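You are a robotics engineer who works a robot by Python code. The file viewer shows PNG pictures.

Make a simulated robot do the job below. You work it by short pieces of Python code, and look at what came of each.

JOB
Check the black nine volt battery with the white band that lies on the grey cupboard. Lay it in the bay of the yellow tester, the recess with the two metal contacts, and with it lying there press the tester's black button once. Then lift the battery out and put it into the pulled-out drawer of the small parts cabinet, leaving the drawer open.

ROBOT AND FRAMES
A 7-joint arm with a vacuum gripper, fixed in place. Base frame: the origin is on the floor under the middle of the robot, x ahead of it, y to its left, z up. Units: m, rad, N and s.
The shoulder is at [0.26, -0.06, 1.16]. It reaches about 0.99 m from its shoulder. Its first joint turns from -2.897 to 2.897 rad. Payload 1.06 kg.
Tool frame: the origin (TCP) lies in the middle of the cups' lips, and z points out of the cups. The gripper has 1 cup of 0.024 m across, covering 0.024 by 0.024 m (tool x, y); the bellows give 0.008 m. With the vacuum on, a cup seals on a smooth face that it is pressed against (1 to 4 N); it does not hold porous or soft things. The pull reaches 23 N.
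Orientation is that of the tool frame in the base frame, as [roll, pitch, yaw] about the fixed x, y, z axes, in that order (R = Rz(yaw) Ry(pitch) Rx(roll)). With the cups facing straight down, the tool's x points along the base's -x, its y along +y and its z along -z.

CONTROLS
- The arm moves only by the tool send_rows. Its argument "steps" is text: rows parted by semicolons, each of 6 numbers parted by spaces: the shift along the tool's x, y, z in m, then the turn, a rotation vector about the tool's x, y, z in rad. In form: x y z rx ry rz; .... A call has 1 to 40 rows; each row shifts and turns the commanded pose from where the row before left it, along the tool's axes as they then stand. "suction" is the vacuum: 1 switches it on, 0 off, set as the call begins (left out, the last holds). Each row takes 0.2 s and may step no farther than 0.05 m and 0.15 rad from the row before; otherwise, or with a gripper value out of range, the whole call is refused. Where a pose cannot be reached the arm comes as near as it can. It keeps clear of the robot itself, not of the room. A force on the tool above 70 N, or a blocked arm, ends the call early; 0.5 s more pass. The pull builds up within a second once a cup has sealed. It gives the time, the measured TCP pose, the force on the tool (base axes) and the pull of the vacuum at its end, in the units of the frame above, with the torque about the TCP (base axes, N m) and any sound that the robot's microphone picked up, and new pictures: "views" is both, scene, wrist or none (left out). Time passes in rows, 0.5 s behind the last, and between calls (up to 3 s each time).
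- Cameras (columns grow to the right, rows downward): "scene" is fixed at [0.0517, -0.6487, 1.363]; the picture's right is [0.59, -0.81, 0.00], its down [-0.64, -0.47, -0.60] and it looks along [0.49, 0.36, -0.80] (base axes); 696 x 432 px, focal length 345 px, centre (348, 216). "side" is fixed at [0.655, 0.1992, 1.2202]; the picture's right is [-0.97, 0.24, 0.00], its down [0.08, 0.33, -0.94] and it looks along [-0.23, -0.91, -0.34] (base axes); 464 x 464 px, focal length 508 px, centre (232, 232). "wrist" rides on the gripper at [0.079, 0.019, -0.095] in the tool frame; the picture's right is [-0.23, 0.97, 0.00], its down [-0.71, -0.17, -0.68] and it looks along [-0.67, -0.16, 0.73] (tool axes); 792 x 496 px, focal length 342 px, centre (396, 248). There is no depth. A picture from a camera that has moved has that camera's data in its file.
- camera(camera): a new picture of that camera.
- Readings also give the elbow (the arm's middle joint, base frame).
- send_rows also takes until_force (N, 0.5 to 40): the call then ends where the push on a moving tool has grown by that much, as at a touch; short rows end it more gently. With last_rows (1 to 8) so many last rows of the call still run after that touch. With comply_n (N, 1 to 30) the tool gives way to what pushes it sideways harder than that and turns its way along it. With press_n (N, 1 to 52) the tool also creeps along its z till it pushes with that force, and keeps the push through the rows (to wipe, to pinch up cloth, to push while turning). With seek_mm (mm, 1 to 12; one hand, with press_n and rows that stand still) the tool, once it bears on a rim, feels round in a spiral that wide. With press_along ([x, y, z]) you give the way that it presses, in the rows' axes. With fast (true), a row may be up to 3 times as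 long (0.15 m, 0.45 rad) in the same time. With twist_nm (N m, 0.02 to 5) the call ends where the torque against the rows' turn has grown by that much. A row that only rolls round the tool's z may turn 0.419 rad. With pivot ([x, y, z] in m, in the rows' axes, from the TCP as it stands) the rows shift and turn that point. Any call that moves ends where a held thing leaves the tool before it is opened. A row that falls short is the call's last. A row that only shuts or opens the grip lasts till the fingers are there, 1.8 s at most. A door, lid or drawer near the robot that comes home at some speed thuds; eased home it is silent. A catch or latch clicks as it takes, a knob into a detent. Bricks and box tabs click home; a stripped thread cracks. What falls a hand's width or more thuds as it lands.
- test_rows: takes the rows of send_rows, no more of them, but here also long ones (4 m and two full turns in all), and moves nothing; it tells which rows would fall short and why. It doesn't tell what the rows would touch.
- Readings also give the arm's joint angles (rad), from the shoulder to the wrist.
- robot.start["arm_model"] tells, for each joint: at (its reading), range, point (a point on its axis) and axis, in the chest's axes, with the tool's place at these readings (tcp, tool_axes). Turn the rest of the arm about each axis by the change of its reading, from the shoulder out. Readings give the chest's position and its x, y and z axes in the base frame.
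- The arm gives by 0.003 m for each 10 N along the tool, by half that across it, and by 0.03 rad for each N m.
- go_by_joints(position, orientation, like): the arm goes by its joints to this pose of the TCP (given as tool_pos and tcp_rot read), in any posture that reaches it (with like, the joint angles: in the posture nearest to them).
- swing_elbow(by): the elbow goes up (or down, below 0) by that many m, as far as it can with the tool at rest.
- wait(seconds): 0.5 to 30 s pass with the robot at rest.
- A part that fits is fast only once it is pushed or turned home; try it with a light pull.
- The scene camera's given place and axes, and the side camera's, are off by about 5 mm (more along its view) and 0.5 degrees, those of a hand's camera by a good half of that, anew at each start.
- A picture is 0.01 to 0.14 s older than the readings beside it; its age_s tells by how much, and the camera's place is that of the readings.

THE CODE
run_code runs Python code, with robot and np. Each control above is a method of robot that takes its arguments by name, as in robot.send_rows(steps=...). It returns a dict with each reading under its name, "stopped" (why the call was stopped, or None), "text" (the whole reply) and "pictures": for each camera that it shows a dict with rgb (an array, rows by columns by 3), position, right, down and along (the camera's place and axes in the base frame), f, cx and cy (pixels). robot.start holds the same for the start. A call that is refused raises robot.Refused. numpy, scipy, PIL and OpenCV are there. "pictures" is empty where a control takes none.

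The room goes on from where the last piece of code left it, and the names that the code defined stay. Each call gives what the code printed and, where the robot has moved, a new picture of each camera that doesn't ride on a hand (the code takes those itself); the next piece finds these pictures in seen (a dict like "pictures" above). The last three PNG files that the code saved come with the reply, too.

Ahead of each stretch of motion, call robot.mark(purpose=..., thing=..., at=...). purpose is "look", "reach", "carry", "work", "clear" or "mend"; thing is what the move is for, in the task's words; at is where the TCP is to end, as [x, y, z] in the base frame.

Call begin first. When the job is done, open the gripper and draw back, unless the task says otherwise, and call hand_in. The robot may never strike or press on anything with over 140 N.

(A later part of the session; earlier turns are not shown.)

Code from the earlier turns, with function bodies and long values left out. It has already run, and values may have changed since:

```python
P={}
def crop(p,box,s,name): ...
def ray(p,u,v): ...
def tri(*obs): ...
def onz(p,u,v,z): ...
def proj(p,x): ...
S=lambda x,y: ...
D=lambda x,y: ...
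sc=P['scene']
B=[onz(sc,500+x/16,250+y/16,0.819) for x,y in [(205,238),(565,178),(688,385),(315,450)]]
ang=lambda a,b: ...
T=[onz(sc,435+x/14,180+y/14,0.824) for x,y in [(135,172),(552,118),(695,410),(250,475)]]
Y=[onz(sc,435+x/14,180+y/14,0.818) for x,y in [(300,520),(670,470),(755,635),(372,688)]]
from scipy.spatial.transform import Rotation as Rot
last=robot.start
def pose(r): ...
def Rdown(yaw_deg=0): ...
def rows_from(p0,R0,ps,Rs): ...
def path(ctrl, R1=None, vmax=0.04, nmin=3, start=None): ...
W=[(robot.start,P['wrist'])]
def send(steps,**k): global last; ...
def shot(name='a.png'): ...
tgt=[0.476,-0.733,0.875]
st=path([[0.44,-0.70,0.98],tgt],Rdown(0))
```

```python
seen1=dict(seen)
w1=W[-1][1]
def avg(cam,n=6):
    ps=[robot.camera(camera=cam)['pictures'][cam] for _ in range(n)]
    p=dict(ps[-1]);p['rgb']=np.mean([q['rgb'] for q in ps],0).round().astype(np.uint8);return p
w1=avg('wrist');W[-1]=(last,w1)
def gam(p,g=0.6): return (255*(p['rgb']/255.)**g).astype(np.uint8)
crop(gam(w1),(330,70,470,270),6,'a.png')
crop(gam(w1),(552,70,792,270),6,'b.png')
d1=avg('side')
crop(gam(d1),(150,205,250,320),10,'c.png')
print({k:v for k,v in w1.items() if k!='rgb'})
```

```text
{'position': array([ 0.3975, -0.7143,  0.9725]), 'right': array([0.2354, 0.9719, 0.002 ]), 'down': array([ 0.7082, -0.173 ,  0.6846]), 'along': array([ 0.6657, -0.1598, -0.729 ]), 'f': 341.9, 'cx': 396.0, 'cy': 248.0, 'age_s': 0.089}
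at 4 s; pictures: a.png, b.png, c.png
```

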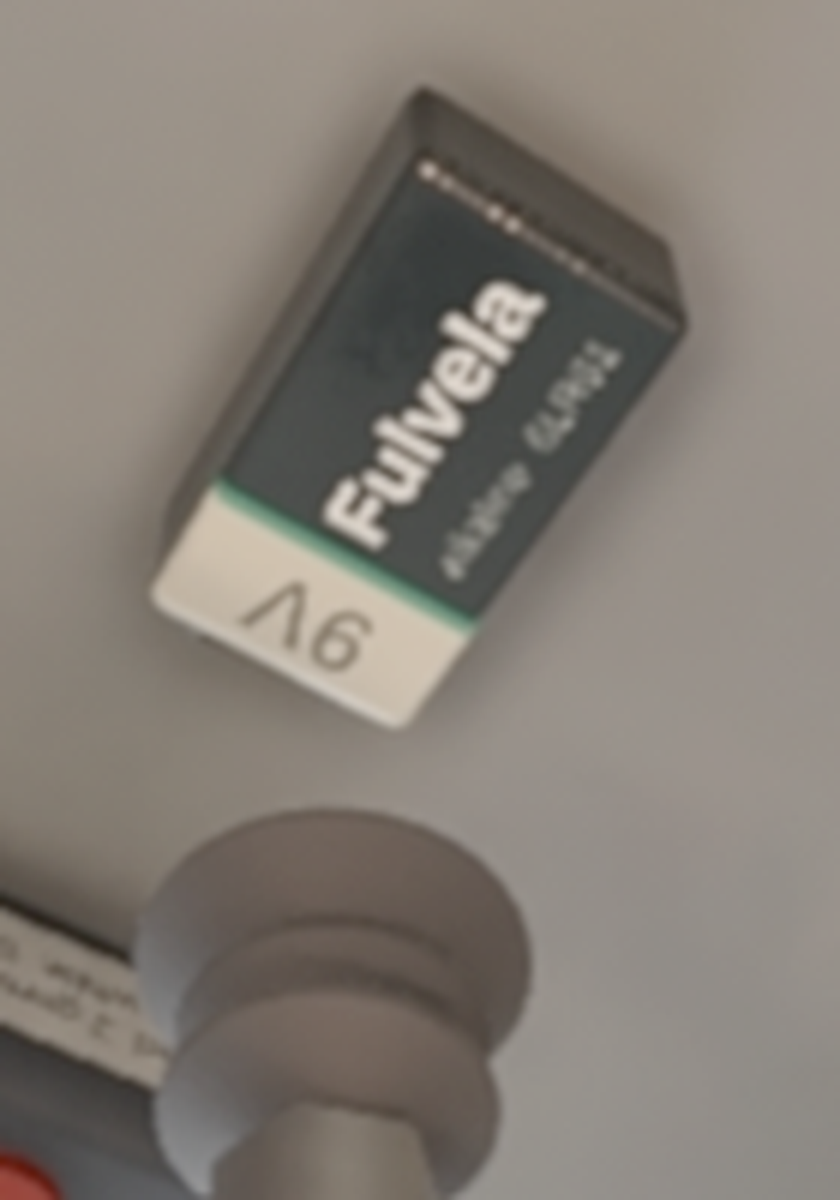

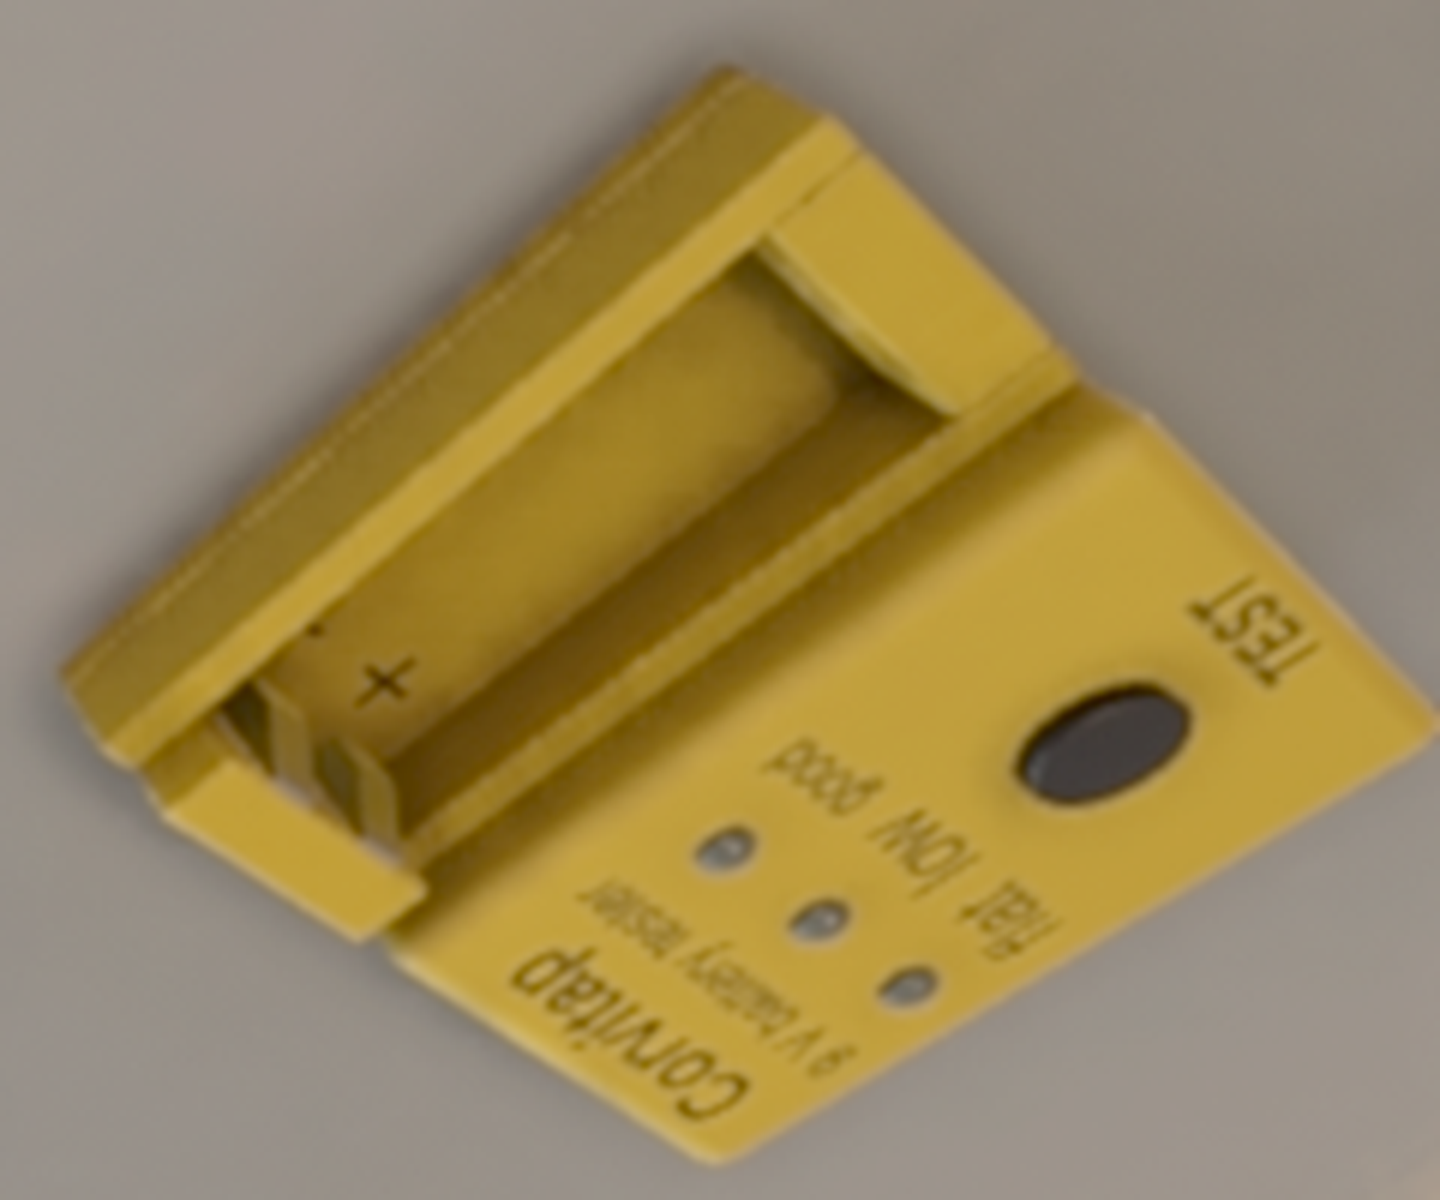

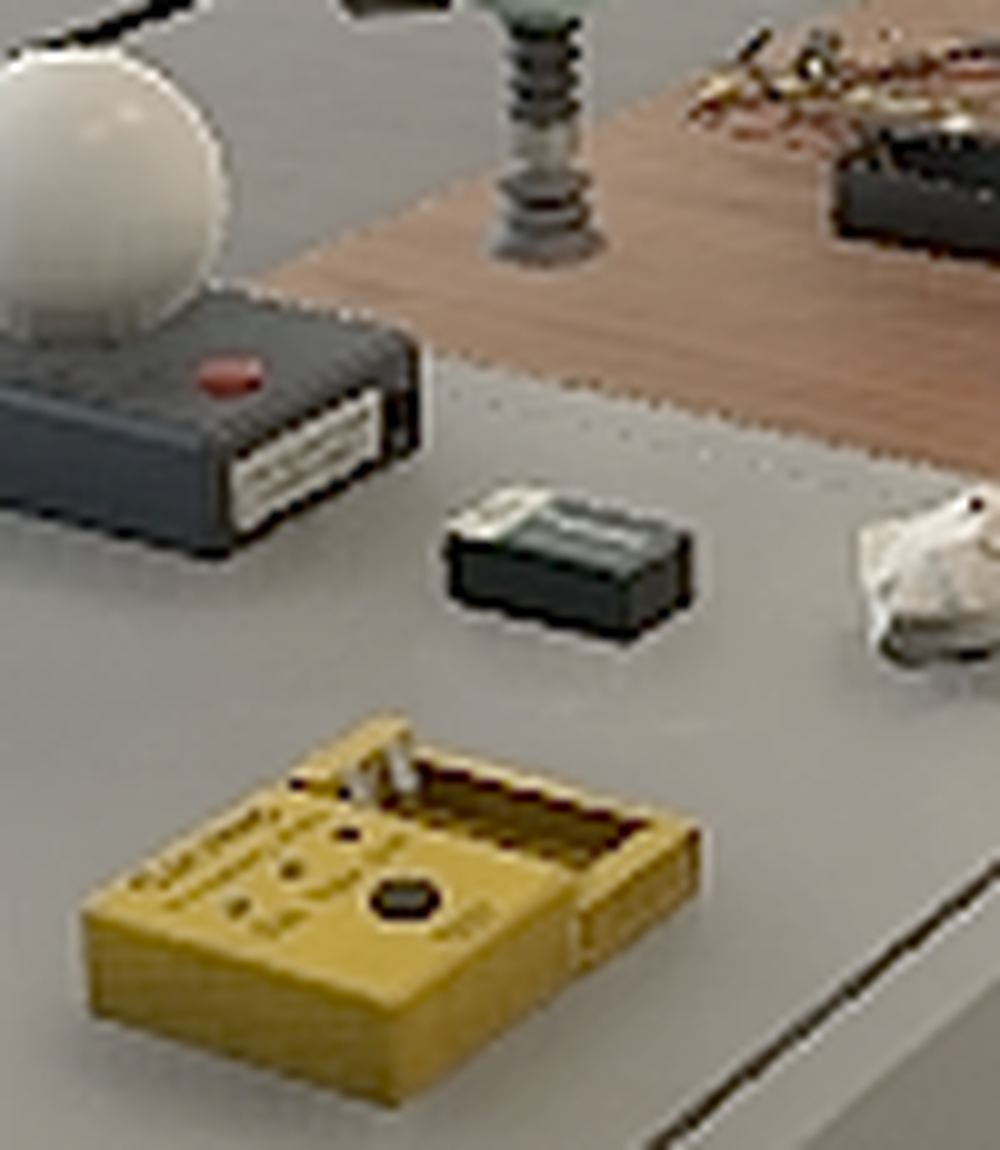

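```python
from scipy.optimize import least_squares
views={'S':('scene',P['scene']),'D':('side',P['side']),'w0':('wrist',P['wrist']),'w1':('wrist',w1)}
obs=[]
def add(v,x0,y0,s,d):
    for n,(x,y) in d.items(): obs.append((v,n,x0+x/s,y0+y/s))
add('S',435,180,14,dict(btn=(309,286),l1=(502,362),l2=(460,274),l3=(421,189),t1=(135,170),t2=(555,117),o1=(328,720),e1=(790,600),i1=(372,688)))
add('S',500,250,16,dict(b1=(205,238),b2=(565,178),b3=(688,388),b4=(315,452),g1=(472,195),g2=(585,412)))
add('S',420,90,5,dict(red=(780,835),ball=(982,808),d1=(215,237),d2=(152,112),d3=(484,207)))
add('S',160,20,4,dict(tcp0=(552,950)))
add('D',344,0,6,dict(tcp0=(447,1138)))
add('D',150,205,10,dict(tcp1=(547,244),btn=(405,895),l1=(347,833),l2=(292,869),l3=(238,907),t1=(396,1010),t2=(80,912),o1=(703,824),e1=(385,714),red=(231,374),b1=(625,575),b2=(447,530),b3=(520,483),b4=(695,530),g1=(492,541),g2=(560,494)))
add('D',0,190,5,dict(ball=(787,172),d1=(556,524),d2=(340,652)))
add('w1',330,70,6,dict(b1=(688,322),b2=(402,733),b3=(148,600),b4=(420,158),g1=(473,634),g2=(214,490)))
add('w1',552,70,6,dict(btn=(1110,750),l1=(728,850),l2=(822,921),l3=(912,988),t1=(1450,730),t2=(715,1172),o1=(830,114),e1=(163,812),i1=(760,238)))
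add('w1',0,0,2,dict(red=(656,543),ball=(540,686),d1=(1590,755)))
obs[:]=[o for o in obs if not(o[0]=='w1' and o[1]=='d1')]
add('w0',190,190,4,dict(red=(257,677),ball=(171,786),b3=(277,551),b2=(346,575),b1=(383,513),b4=(315,487)))
known={'tcp0':np.array(robot.start['tool_pos']),'tcp1':np.array(last['tool_pos'])}
cup_px=[(330+x/6,70+y/6) for x,y in [(134,955),(531,965),(330,806),(190,858),(470,853),(515,1025),(150,1010)]]
def corr(p,c,extra=np.zeros(3)):
    M=np.array([p['right'],p['down'],p['along']]).T
    M2=M@Rot.from_rotvec(c[3:6]).as_matrix()
    q=dict(p);q['position']=p['position']+M@c[:3]+extra;q['right'],q['down'],q['along']=M2.T;return q
# nominal wrist camera in tool frame
p0,R0=pose(robot.start);wt=dict(P['wrist'])
for k in['right','down','along']:wt[k]=R0.inv().apply(wt[k])
wt['position']=np.array([0.079,0.019,-0.095])
def BA(verbose=True,extra_res=None):
    names=sorted({o[1] for o in obs if sum(q[1]==o[1] for q in obs)>1 or o[1] in known})
    wv=[v for v in views if views[v][0]=='wrist']
    X0=[known[n] if n in known else tri(*[(views[v][1],u,w) for v,m,u,w in obs if m==n])[0] for n in names]
    def unpack(x):
        C=dict(zip(['scene','side','wrist'],x[:18].reshape(3,6)))
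        E=dict(zip(wv,x[18:18+6*len(wv)].reshape(-1,6)))
        X=dict(zip(names,x[18+6*len(wv):].reshape(-1,3)))
        cams={v:corr(p,C[c]+(np.r_[0,0,0,E[v][3:]] if v in E else 0),E[v][:3] if v in E else np.zeros(3)) for v,(c,p) in views.items()}
        return C,E,X,cams
    def res(x):
        C,E,X,cams=unpack(x);r=[]
        for v,n,u,w in obs:
            if n in X:r+=list((proj(cams[v],X[n])-[u,w])/(0.8 if v[0]=='w' else 0.4))
        for c in C:
            k=0.6 if c=='wrist' else 1
            r+=list(C[c]/(k*np.array([.004,.004,.007,.007,.007,.007])))
        for v in E:r+=list(E[v]/np.array([.0007]*3+[.0015]*3))
        for n in known:
            if n in X:r+=list((X[n]-known[n])/.0008)
        q=corr(wt,C['wrist'])
        r+=[(np.linalg.norm(onz(q,u,v,0)[:2])-0.012)/0.0003 for u,v in cup_px]
        r+=[(X[n][2]-X['b1'][2])/.0004 for n in['b2','b3','b4','g1','g2']]
        r+=[(X[n][2]-X['l1'][2])/.0003 for n in['l2','l3']]+[(X['t1'][2]-X['t2'][2])/.0004,(X['o1'][2]-X['i1'][2])/.0004]
        if extra_res:r+=extra_res(X)
        return np.array(r)
    s=least_squares(res,np.r_[np.zeros(18+6*len(wv)),np.ravel(X0)],loss='soft_l1',x_scale=0.001)
    C,E,X,cams=unpack(s.x)
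    if verbose:
        print(s.cost,C,E)
        for n in X:print(n,X[n],[(v,(proj(cams[v],X[n])-[u,w]).round(1).tolist()) for v,m,u,w in obs if m==n])
    return C,E,X,cams
C,E,X,cams=BA()
Bc=np.mean([X[k] for k in['b1','b2','b3','b4']],0)
print(Bc,ang(X['b1'],X['b2']),ang(X['b4'],X['b3']),np.linalg.norm(X['b1']-X['b2']),np.linalg.norm(X['g1']-X['g2']))
```

```text
21.289640899561505 {'scene': array([-0.0015, -0.0011,  0.01  , -0.0054, -0.0011, -0.0018]), 'side': array([-0.0018, -0.003 ,  0.0018, -0.0051,  0.0024,  0.0013]), 'wrist': array([ 0.0036,  0.0003, -0.0016, -0.0008,  0.0008, -0.0032])} {'w0': array([ 0.0001, -0.0002,  0.0002, -0.0006, -0.0005,  0.    ]), 'w1': array([-0.0012,  0.0002, -0.0001,  0.0006,  0.0004, -0.0004])}
b1 [ 0.4678 -0.7037  0.8158] [('S', [-0.2, 0.1]), ('D', [0.4, -0.2]), ('w1', [-0.0, 0.4]), ('w0', [0.1, 0.2])]
b2 [ 0.4995 -0.7342  0.8159] [('S', [0.4, 0.0]), ('D', [-0.4, -0.1]), ('w1', [0.3, -0.6]), ('w0', [0.1, -0.5])]
b3 [ 0.481  -0.7528  0.8159] [('S', [-0.0, -0.0]), ('D', [-0.4, 0.2]), ('w1', [-0.2, -0.4]), ('w0', [0.1, 0.3])]
b4 [ 0.4504 -0.7217  0.8157] [('S', [-0.5, -0.6]), ('D', [-0.0, -0.0]), ('w1', [-0.6, -0.2]), ('w0', [-0.1, 1.3])]
ball [ 0.5608 -0.8295  0.8599] [('S', [-0.0, 0.0]), ('D', [-0.0, -0.0]), ('w1', [0.2, 0.1]), ('w0', [-0.6, -0.2])]
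btn [ 0.5367 -0.5612  0.8253] [('S', [-0.1, 0.1]), ('D', [0.1, 0.0]), ('w1', [-0.0, 0.3])]
d1 [ 0.6647 -0.5029  0.8702] [('S', [0.4, -0.4]), ('D', [0.2, 0.3])]
d2 [ 0.7241 -0.4429  0.87  ] [('S', [-0.3, 0.3]), ('D', [-0.2, -0.2])]
e1 [ 0.5274 -0.6386  0.8219] [('S', [0.3, 0.3]), ('D', [-0.0, 0.1]), ('w1', [0.4, 0.1])]
g1 [ 0.4912 -0.726   0.8158] [('S', [0.1, -0.1]), ('D', [-0.0, 0.0]), ('w1', [0.0, -0.1])]
g2 [ 0.4727 -0.7444  0.8158] [('S', [-0.0, -0.6]), ('D', [0.4, 0.3]), ('w1', [-0.4, 0.1])]
i1 [ 0.4866 -0.5975  0.8148] [('S', [-0.0, -0.1]), ('w1', [-0.0, -0.1])]
l1 [ 0.5421 -0.5891  0.8239] [('S', [0.1, -0.2]), ('D', [0.1, 0.1]), ('w1', [-0.0, -0.0])]
l2 [ 0.5534 -0.5778  0.8239] [('S', [0.2, -0.0]), ('D', [0.1, 0.1]), ('w1', [0.1, 0.1])]
l3 [ 0.5645 -0.5666  0.8239] [('S', [0.1, 0.1]), ('D', [-0.1, 0.0]), ('w1', [0.1, -0.1])]
o1 [ 0.4778 -0.5952  0.8147] [('S', [0.1, 0.2]), ('D', [-0.0, 0.0]), ('w1', [0.1, 0.1])]
red [ 0.5345 -0.7853  0.8332] [('S', [0.0, 0.2]), ('D', [0.0, -0.0]), ('w1', [0.3, 0.2]), ('w0', [-0.1, -0.1])]
t1 [ 0.5442 -0.5298  0.8219] [('S', [-0.7, 0.1]), ('D', [-0.2, -0.4]), ('w1', [-0.1, -0.0])]
t2 [ 0.5904 -0.5758  0.822 ] [('S', [-0.2, 0.1]), ('D', [-0.3, -0.2]), ('w1', [-0.0, -0.3])]
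tcp0 [ 0.185  -0.4776  1.0064] [('S', [-0.0, -0.0]), ('D', [-0.1, -0.1])]
tcp1 [ 0.4759 -0.7325  0.8755] [('D', [0.7, -0.0])]
[ 0.4747 -0.7281  0.8158] -43.86829404495748 -45.47392843356195 0.0439338273207172 0.026058886853589064
at 4 s; pictures: none, as the robot has not moved
```

```python
robot.mark(purpose='reach',thing='black nine volt battery',at=[0.4747,-0.7281,0.816])
p0,R0=pose(last)
send(path([[0.4747,-0.7281,0.85],[0.4747,-0.7281,0.826]],vmax=0.025,start=(np.array([0.4753,-0.7326,0.8756]),R0)))
w2=avg('wrist');W.append((last,w2));d2=avg('side')
crop(gam(w2),(310,120,480,310),6,'a.png')
crop(gam(d2),(150,205,250,320),10,'c.png')
crop(gam(w2),(572,120,792,340),6,'b.png')
print(w2['position'])
```

```text
time: 5.7
tool_pos: [0.4749, -0.7284, 0.8265]
tcp_rot: [3.14, -0.001, 3.141]
force: [-0.1, 0.4, 0.3]
torque: [0.02, -0.02, -0.02]
pull: 0.0
joint angles: [1.196, 1.246, 0.065, 1.101, -0.087, 0.798, -1.114]
elbow: [0.4118, -0.4375, 1.2521]
joints allow a turn about the tool's z of: [4.538, -2.443]
chest position: [0.2605, -0.0026, 1.1604]
chest axes: [[1.0, 0.0, -0.001], [0.0, 1.0, 0.0016], [0.001, -0.0016, 1.0]]
[ 0.3964 -0.7088  0.9225]
at 6 s; pictures: scene, side, a.png, c.png, b.png
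```

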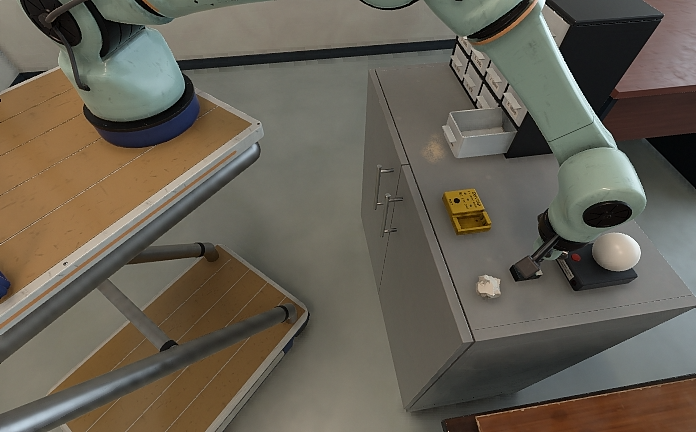

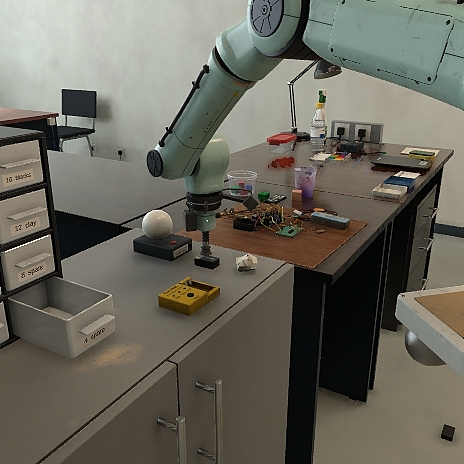

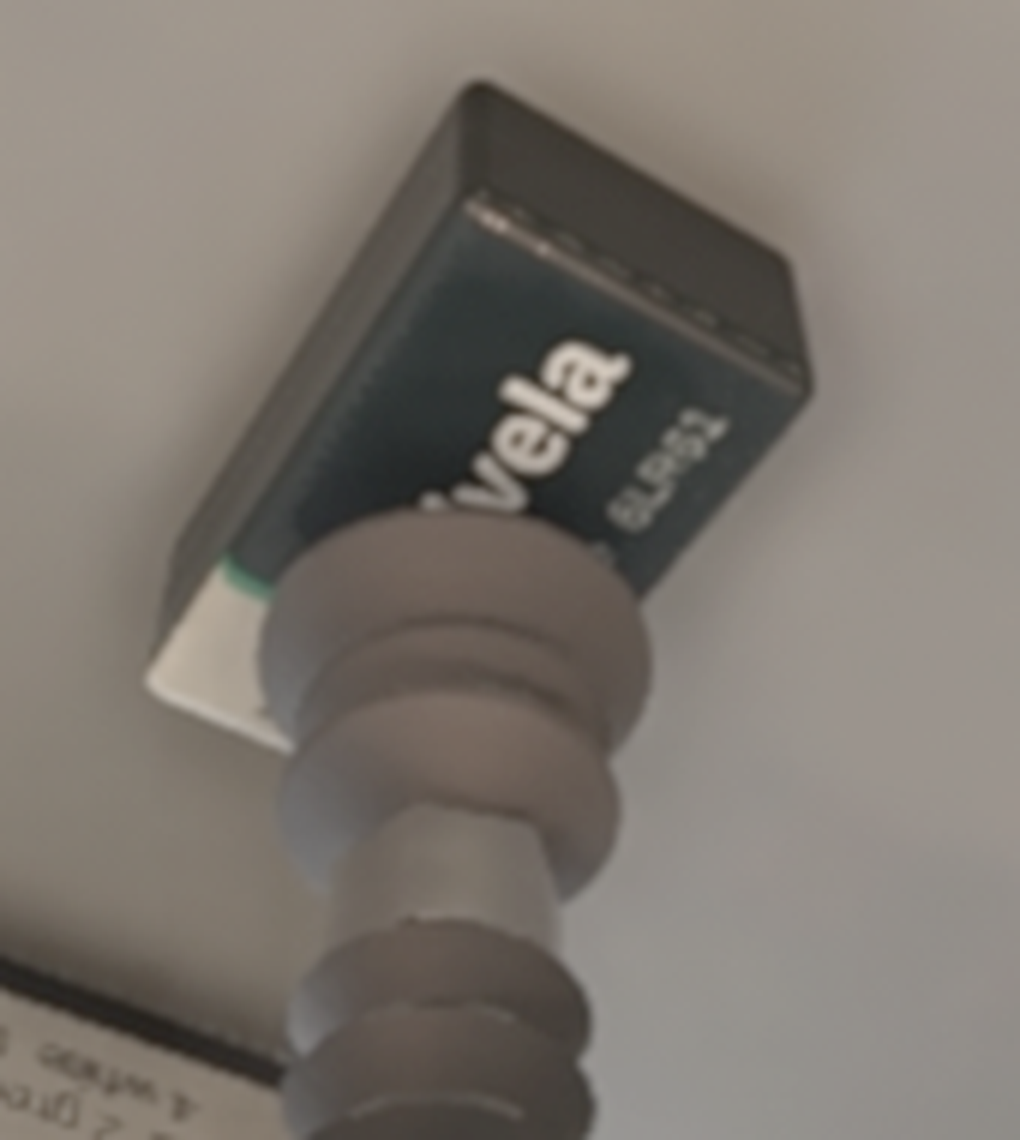

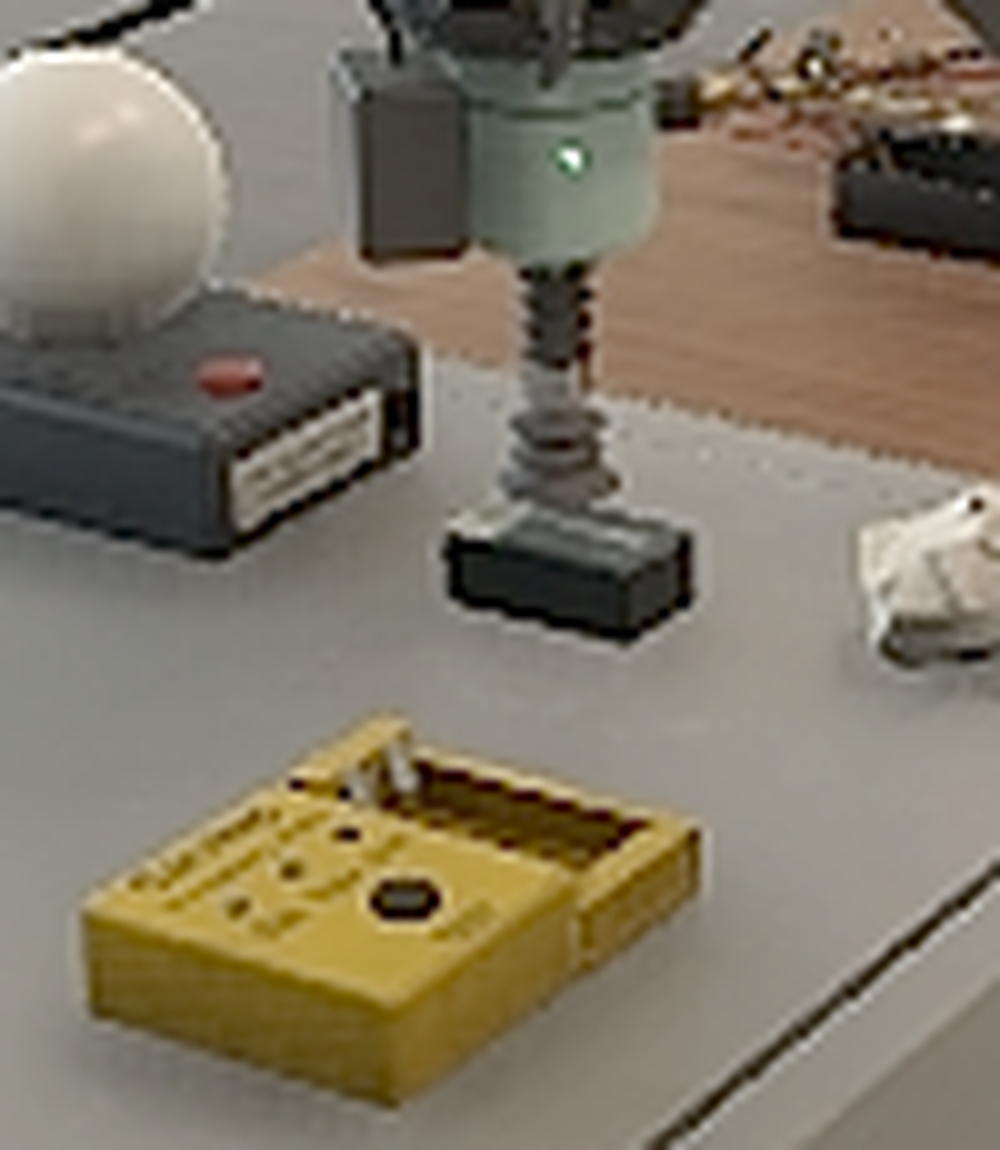

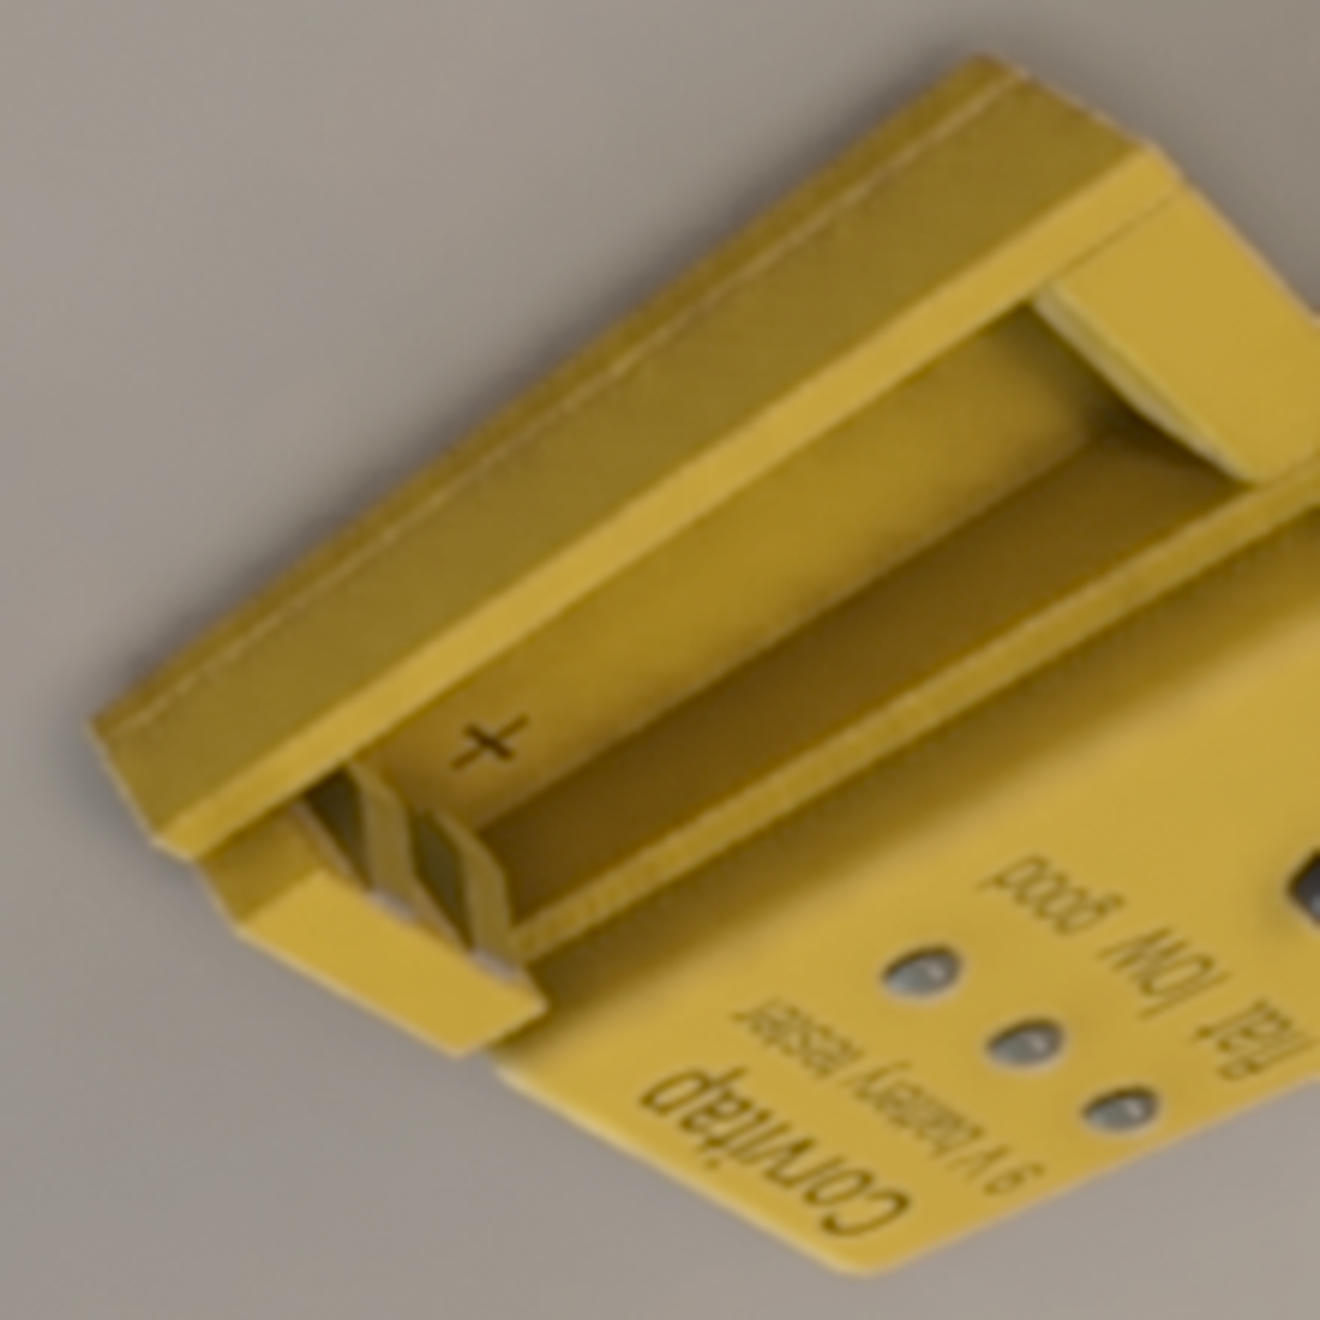

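```python
views['w2']=('wrist',w2);known['tcp2']=np.array(last['tool_pos'])
add('w2',310,120,6,dict(b1=(816,392),b3=(143,684),b4=(468,196),g2=(219,571),a=(630,362)))
add('w1',330,70,6,dict(a=(547,301)))
add('D',150,205,10,dict(tcp2=(560,483)))
add('w2',572,120,6,dict(l1=(926,973),l2=(1028,1043),l3=(1124,1111),t2=(865,1283),o1=(1150,140),e1=(237,928),i1=(1040,290),plus=(489,741),e2=(458,1059),e3=(549,1003),e4=(326,870),o2=(155,842),i2=(1262,484),f1=(985,50),f2=(86,726)))
add('w1',552,70,6,dict(plus=(386,682),e2=(360,944),e3=(431,888),e4=(238,757),o2=(104,748),i2=(960,417),f1=(730,62),f2=(57,675)))
C,E,X,cams=BA()
Bc=np.mean([X[k] for k in['b1','b2','b3','b4']],0)
print(Bc,ang(X['b1'],X['b2']),ang(X['b4'],X['b3']),ang(X['g1'],X['g2']),np.linalg.norm(X['b1']-X['b2']),np.linalg.norm(X['g1']-X['g2']))
q=corr(wt,C['wrist'])
def tcp_of(cam):
    M=np.array([cam['right'],cam['down'],cam['along']]).T@np.array([q['right'],q['down'],q['along']])
    return cam['position']-M@q['position']
print('tcp by cam',tcp_of(cams['w2']))
print(ang(X['o1'],X['o2']),ang(X['f1'],X['f2']),ang(X['t1'],X['t2']),ang(X['l3'],X['l1']))
u=np.array([1,-1,0])/2**.5;v=np.array([1,1,0])/2**.5
for n in['i1','i2','e1','e2','e3','e4','o1','o2','plus','f1','f2','btn']:print(n,np.array([(X[n]-X['i1'])@u,(X[n]-X['i1'])@v,X[n][2]]))
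```

```text
24.75902328587862 {'scene': array([-0.0015, -0.0009,  0.0106, -0.005 , -0.0015, -0.0021]), 'side': array([-0.0016, -0.0029,  0.0034, -0.0048,  0.0028,  0.0015]), 'wrist': array([ 0.0035,  0.0004, -0.0024, -0.0005,  0.0016, -0.0031])} {'w0': array([ 0.0001, -0.0001,  0.0002, -0.0006, -0.0003,  0.    ]), 'w1': array([-0.001 ,  0.0005, -0.0005,  0.0007,  0.0005, -0.0005]), 'w2': array([-0.0003, -0.0002,  0.0004,  0.0001, -0.0002,  0.0001])}
a [ 0.4628 -0.7138  0.8167] [('w2', [0.3, 0.0]), ('w1', [-0.3, -0.0])]
b1 [ 0.4675 -0.7032  0.8164] [('S', [-0.1, 0.0]), ('D', [0.3, -0.2]), ('w1', [0.1, 0.7]), ('w0', [0.2, 0.3]), ('w2', [-0.1, -0.3])]
b2 [ 0.4989 -0.7335  0.8165] [('S', [0.4, 0.0]), ('D', [-0.4, -0.1]), ('w1', [0.4, -0.6]), ('w0', [0.1, -0.5])]
b3 [ 0.4804 -0.752   0.8166] [('S', [-0.1, -0.0]), ('D', [-0.4, 0.2]), ('w1', [0.0, -0.6]), ('w0', [0.1, 0.3]), ('w2', [-0.2, 0.1])]
b4 [ 0.45   -0.7209  0.8164] [('S', [-0.6, -0.7]), ('D', [-0.1, -0.0]), ('w1', [-0.2, -0.3]), ('w0', [-0.0, 1.3]), ('w2', [-0.3, 0.1])]
ball [ 0.56   -0.8286  0.8605] [('S', [-0.0, 0.1]), ('D', [-0.0, -0.0]), ('w1', [0.2, 0.2]), ('w0', [-0.6, -0.3])]
btn [ 0.5361 -0.5609  0.8259] [('S', [-0.1, 0.1]), ('D', [0.1, 0.0]), ('w1', [-0.0, 0.3])]
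d1 [ 0.6638 -0.5026  0.8707] [('S', [0.4, -0.4]), ('D', [0.2, 0.3])]
d2 [ 0.7231 -0.4427  0.8705] [('S', [-0.3, 0.3]), ('D', [-0.2, -0.2])]
e1 [ 0.5267 -0.6381  0.8225] [('S', [0.3, 0.4]), ('D', [-0.1, 0.1]), ('w1', [0.5, 0.0]), ('w2', [-0.1, 0.1])]
e2 [ 0.5483 -0.6176  0.8218] [('w2', [0.0, -0.0]), ('w1', [-0.0, 0.0])]
e3 [ 0.5427 -0.6123  0.8216] [('w2', [0.1, -0.1]), ('w1', [-0.1, 0.1])]
e4 [ 0.5227 -0.6323  0.8216] [('w2', [0.2, -0.1]), ('w1', [-0.3, 0.1])]
f1 [ 0.4786 -0.5932  0.8005] [('w2', [-0.0, 0.0]), ('w1', [0.0, -0.0])]
f2 [ 0.5253 -0.6405  0.801 ] [('w2', [0.1, -0.0]), ('w1', [-0.1, 0.0])]
g1 [ 0.4906 -0.7253  0.8165] [('S', [0.1, -0.1]), ('D', [-0.1, -0.0]), ('w1', [0.1, -0.2])]
g2 [ 0.4722 -0.7436  0.8165] [('S', [-0.0, -0.6]), ('D', [0.3, 0.3]), ('w1', [-0.1, 0.1]), ('w2', [-0.2, -0.0])]
i1 [ 0.4863 -0.597   0.8153] [('S', [-0.0, -0.1]), ('w1', [-0.0, 0.2]), ('w2', [-0.1, -0.3])]
i2 [ 0.5063 -0.5761  0.8149] [('w2', [-0.1, 0.1]), ('w1', [0.1, -0.1])]
l1 [ 0.5414 -0.5887  0.8244] [('S', [0.1, -0.2]), ('D', [0.1, 0.1]), ('w1', [-0.0, -0.0]), ('w2', [-0.0, -0.0])]
l2 [ 0.5527 -0.5775  0.8244] [('S', [0.2, 0.0]), ('D', [0.1, 0.1]), ('w1', [-0.0, -0.1]), ('w2', [0.1, 0.2])]
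l3 [ 0.5639 -0.5663  0.8244] [('S', [0.2, 0.1]), ('D', [-0.1, 0.1]), ('w1', [-0.1, -0.1]), ('w2', [0.3, -0.1])]
o1 [ 0.4772 -0.5949  0.8152] [('S', [0.1, 0.3]), ('D', [0.0, 0.1]), ('w1', [-0.1, -0.3]), ('w2', [0.2, 0.5])]
o2 [ 0.5235 -0.6415  0.8159] [('w2', [0.1, -0.1]), ('w1', [-0.1, 0.1])]
plus [ 0.531  -0.6108  0.8044] [('w2', [0.0, -0.0]), ('w1', [-0.0, 0.0])]
red [ 0.5337 -0.7845  0.8338] [('S', [0.0, 0.2]), ('D', [0.0, -0.0]), ('w1', [0.3, 0.2]), ('w0', [-0.1, -0.1])]
t1 [ 0.5435 -0.5296  0.8227] [('S', [-0.6, 0.1]), ('D', [-0.2, -0.5]), ('w1', [-0.0, 0.1])]
t2 [ 0.5896 -0.5752  0.8228] [('S', [-0.3, 0.0]), ('D', [-0.3, -0.2]), ('w1', [0.6, -0.3]), ('w2', [-0.7, -0.1])]
tcp0 [ 0.185  -0.4775  1.0064] [('S', [-0.0, -0.0]), ('D', [-0.1, -0.1])]
tcp1 [ 0.4756 -0.7325  0.8757] [('D', [0.5, 0.0])]
tcp2 [ 0.4753 -0.7284  0.8263] [('D', [0.2, -0.1])]
[ 0.4742 -0.7274  0.8165] -44.02884589858554 -45.57504817672724 -135.04849074590163 0.0436949270024697 0.025887800262886517
tcp by cam [ 0.4749 -0.7278  0.8277]
-45.186147559203455 -45.3360215559965 -44.70007057924667 -135.06442074886164
i1 [0.     0.     0.8153]
i2 [-0.0007  0.0289  0.8149]
e1 [ 0.0577 -0.0005  0.8225]
e2 [0.0584 0.0293 0.8218]
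e3 [0.0507 0.0291 0.8216]
e4 [0.0507 0.0008 0.8216]
o1 [-0.0079 -0.005   0.8152]
o2 [ 0.0578 -0.0052  0.8159]
plus [0.0414 0.0219 0.8044]
f1 [-0.008  -0.0028  0.8005]
f2 [ 0.0584 -0.0032  0.801 ]
btn [0.0097 0.0607 0.8259]
at 6 s; pictures: none, as the robot has not moved
```

```python
send('0.0003 0.0003 0.004 0 0 0; 0 0 0.004 0 0 0;'+';'.join(['0 0 0.002 0 0 0']*6),suction=1,until_force=3)
w3=avg('wrist');W.append((last,w3))
crop(gam(w3),(310,120,480,310),6,'a.png');print(w3['position'])
```

```text
time: 7.1
tool_pos: [0.4736, -0.7286, 0.8174]
tcp_rot: [-3.141, 0.0, 3.14]
force: [0.0, -0.6, 0.3]
torque: [0.03, 0.02, 0.0]
pull: 22.7
joint angles: [1.197, 1.265, 0.066, 1.091, -0.089, 0.785, -1.115]
elbow: [0.4112, -0.4364, 1.2466]
joints allow a turn about the tool's z of: [4.538, -2.443]
chest position: [0.2606, -0.0, 1.1585]
chest axes: [[1.0, 0.0, -0.0007], [0.0, 1.0, 0.0008], [0.0007, -0.0008, 1.0]]
stopped in row 5: the force on the tool changed by as much as was asked; the commanded pose now lies on the row's line, as far along as the tool got
[ 0.3945 -0.7087  0.9111]
at 7 s; pictures: scene, side, a.png
```

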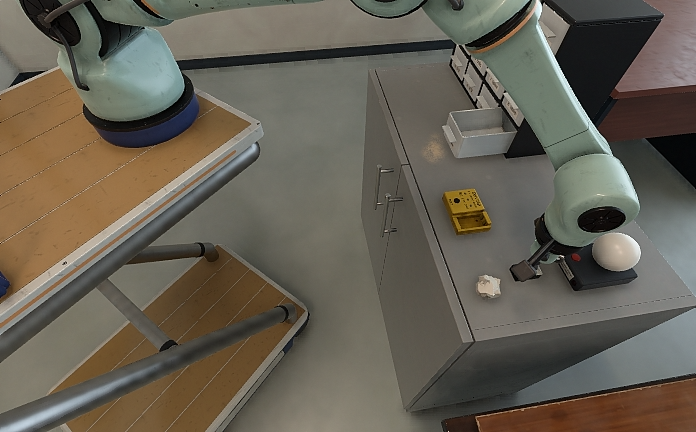

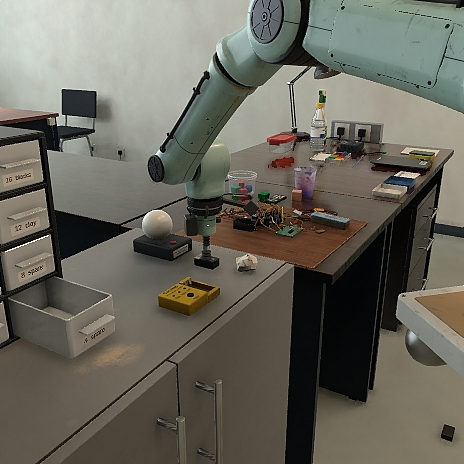

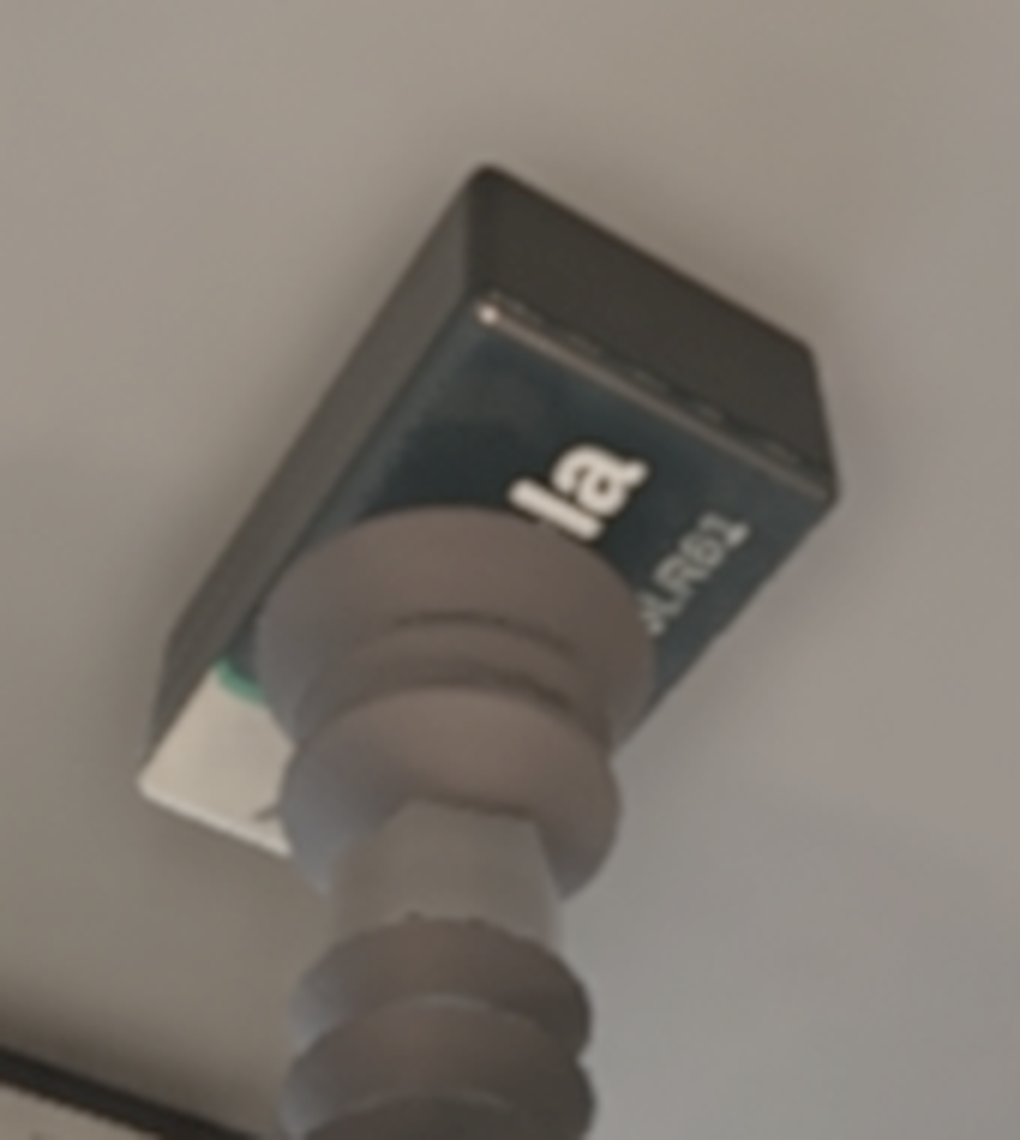

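```python
bay=X['i1']+u*0.0228+v*0.0145;print(bay)
robot.mark(purpose='carry',thing='black nine volt battery',at=[float(bay[0]),float(bay[1]),0.821])
p0=np.array([0.4742,-0.7281,0.8167]);R0=Rdown(0)
send(path([[p0[0],p0[1],0.875],[bay[0],bay[1],0.89],[bay[0],bay[1],0.848]],Rdown(-0.2),vmax=0.03,start=(p0,R0)))
w4=avg('wrist');W.append((last,w4));d4=avg('side');print(w4['position'])
crop(gam(w4),(290,80,570,330),5,'a.png')
crop(gam(d4),(150,235,240,320),11,'b.png')
```

```text
[ 0.5126 -0.6028  0.8153]
time: 9.4
tool_pos: [0.5123, -0.601, 0.8508]
tcp_rot: [-3.141, 0.0, -3.141]
force: [-0.4, -0.3, -0.2]
torque: [0.0, 0.02, 0.01]
pull: 23.0
joint angles: [1.023, 1.014, 0.002, 1.597, -0.003, 0.529, -1.019]
elbow: [0.4541, -0.3771, 1.3458]
joints allow a turn about the tool's z of: [4.712, -2.793]
chest position: [0.2607, 0.0001, 1.1585]
chest axes: [[1.0, 0.0001, -0.0008], [-0.0001, 1.0, 0.0007], [0.0008, -0.0007, 1.0]]
[ 0.4327 -0.5823  0.9449]
at 9 s; pictures: scene, side, a.png, b.png
```

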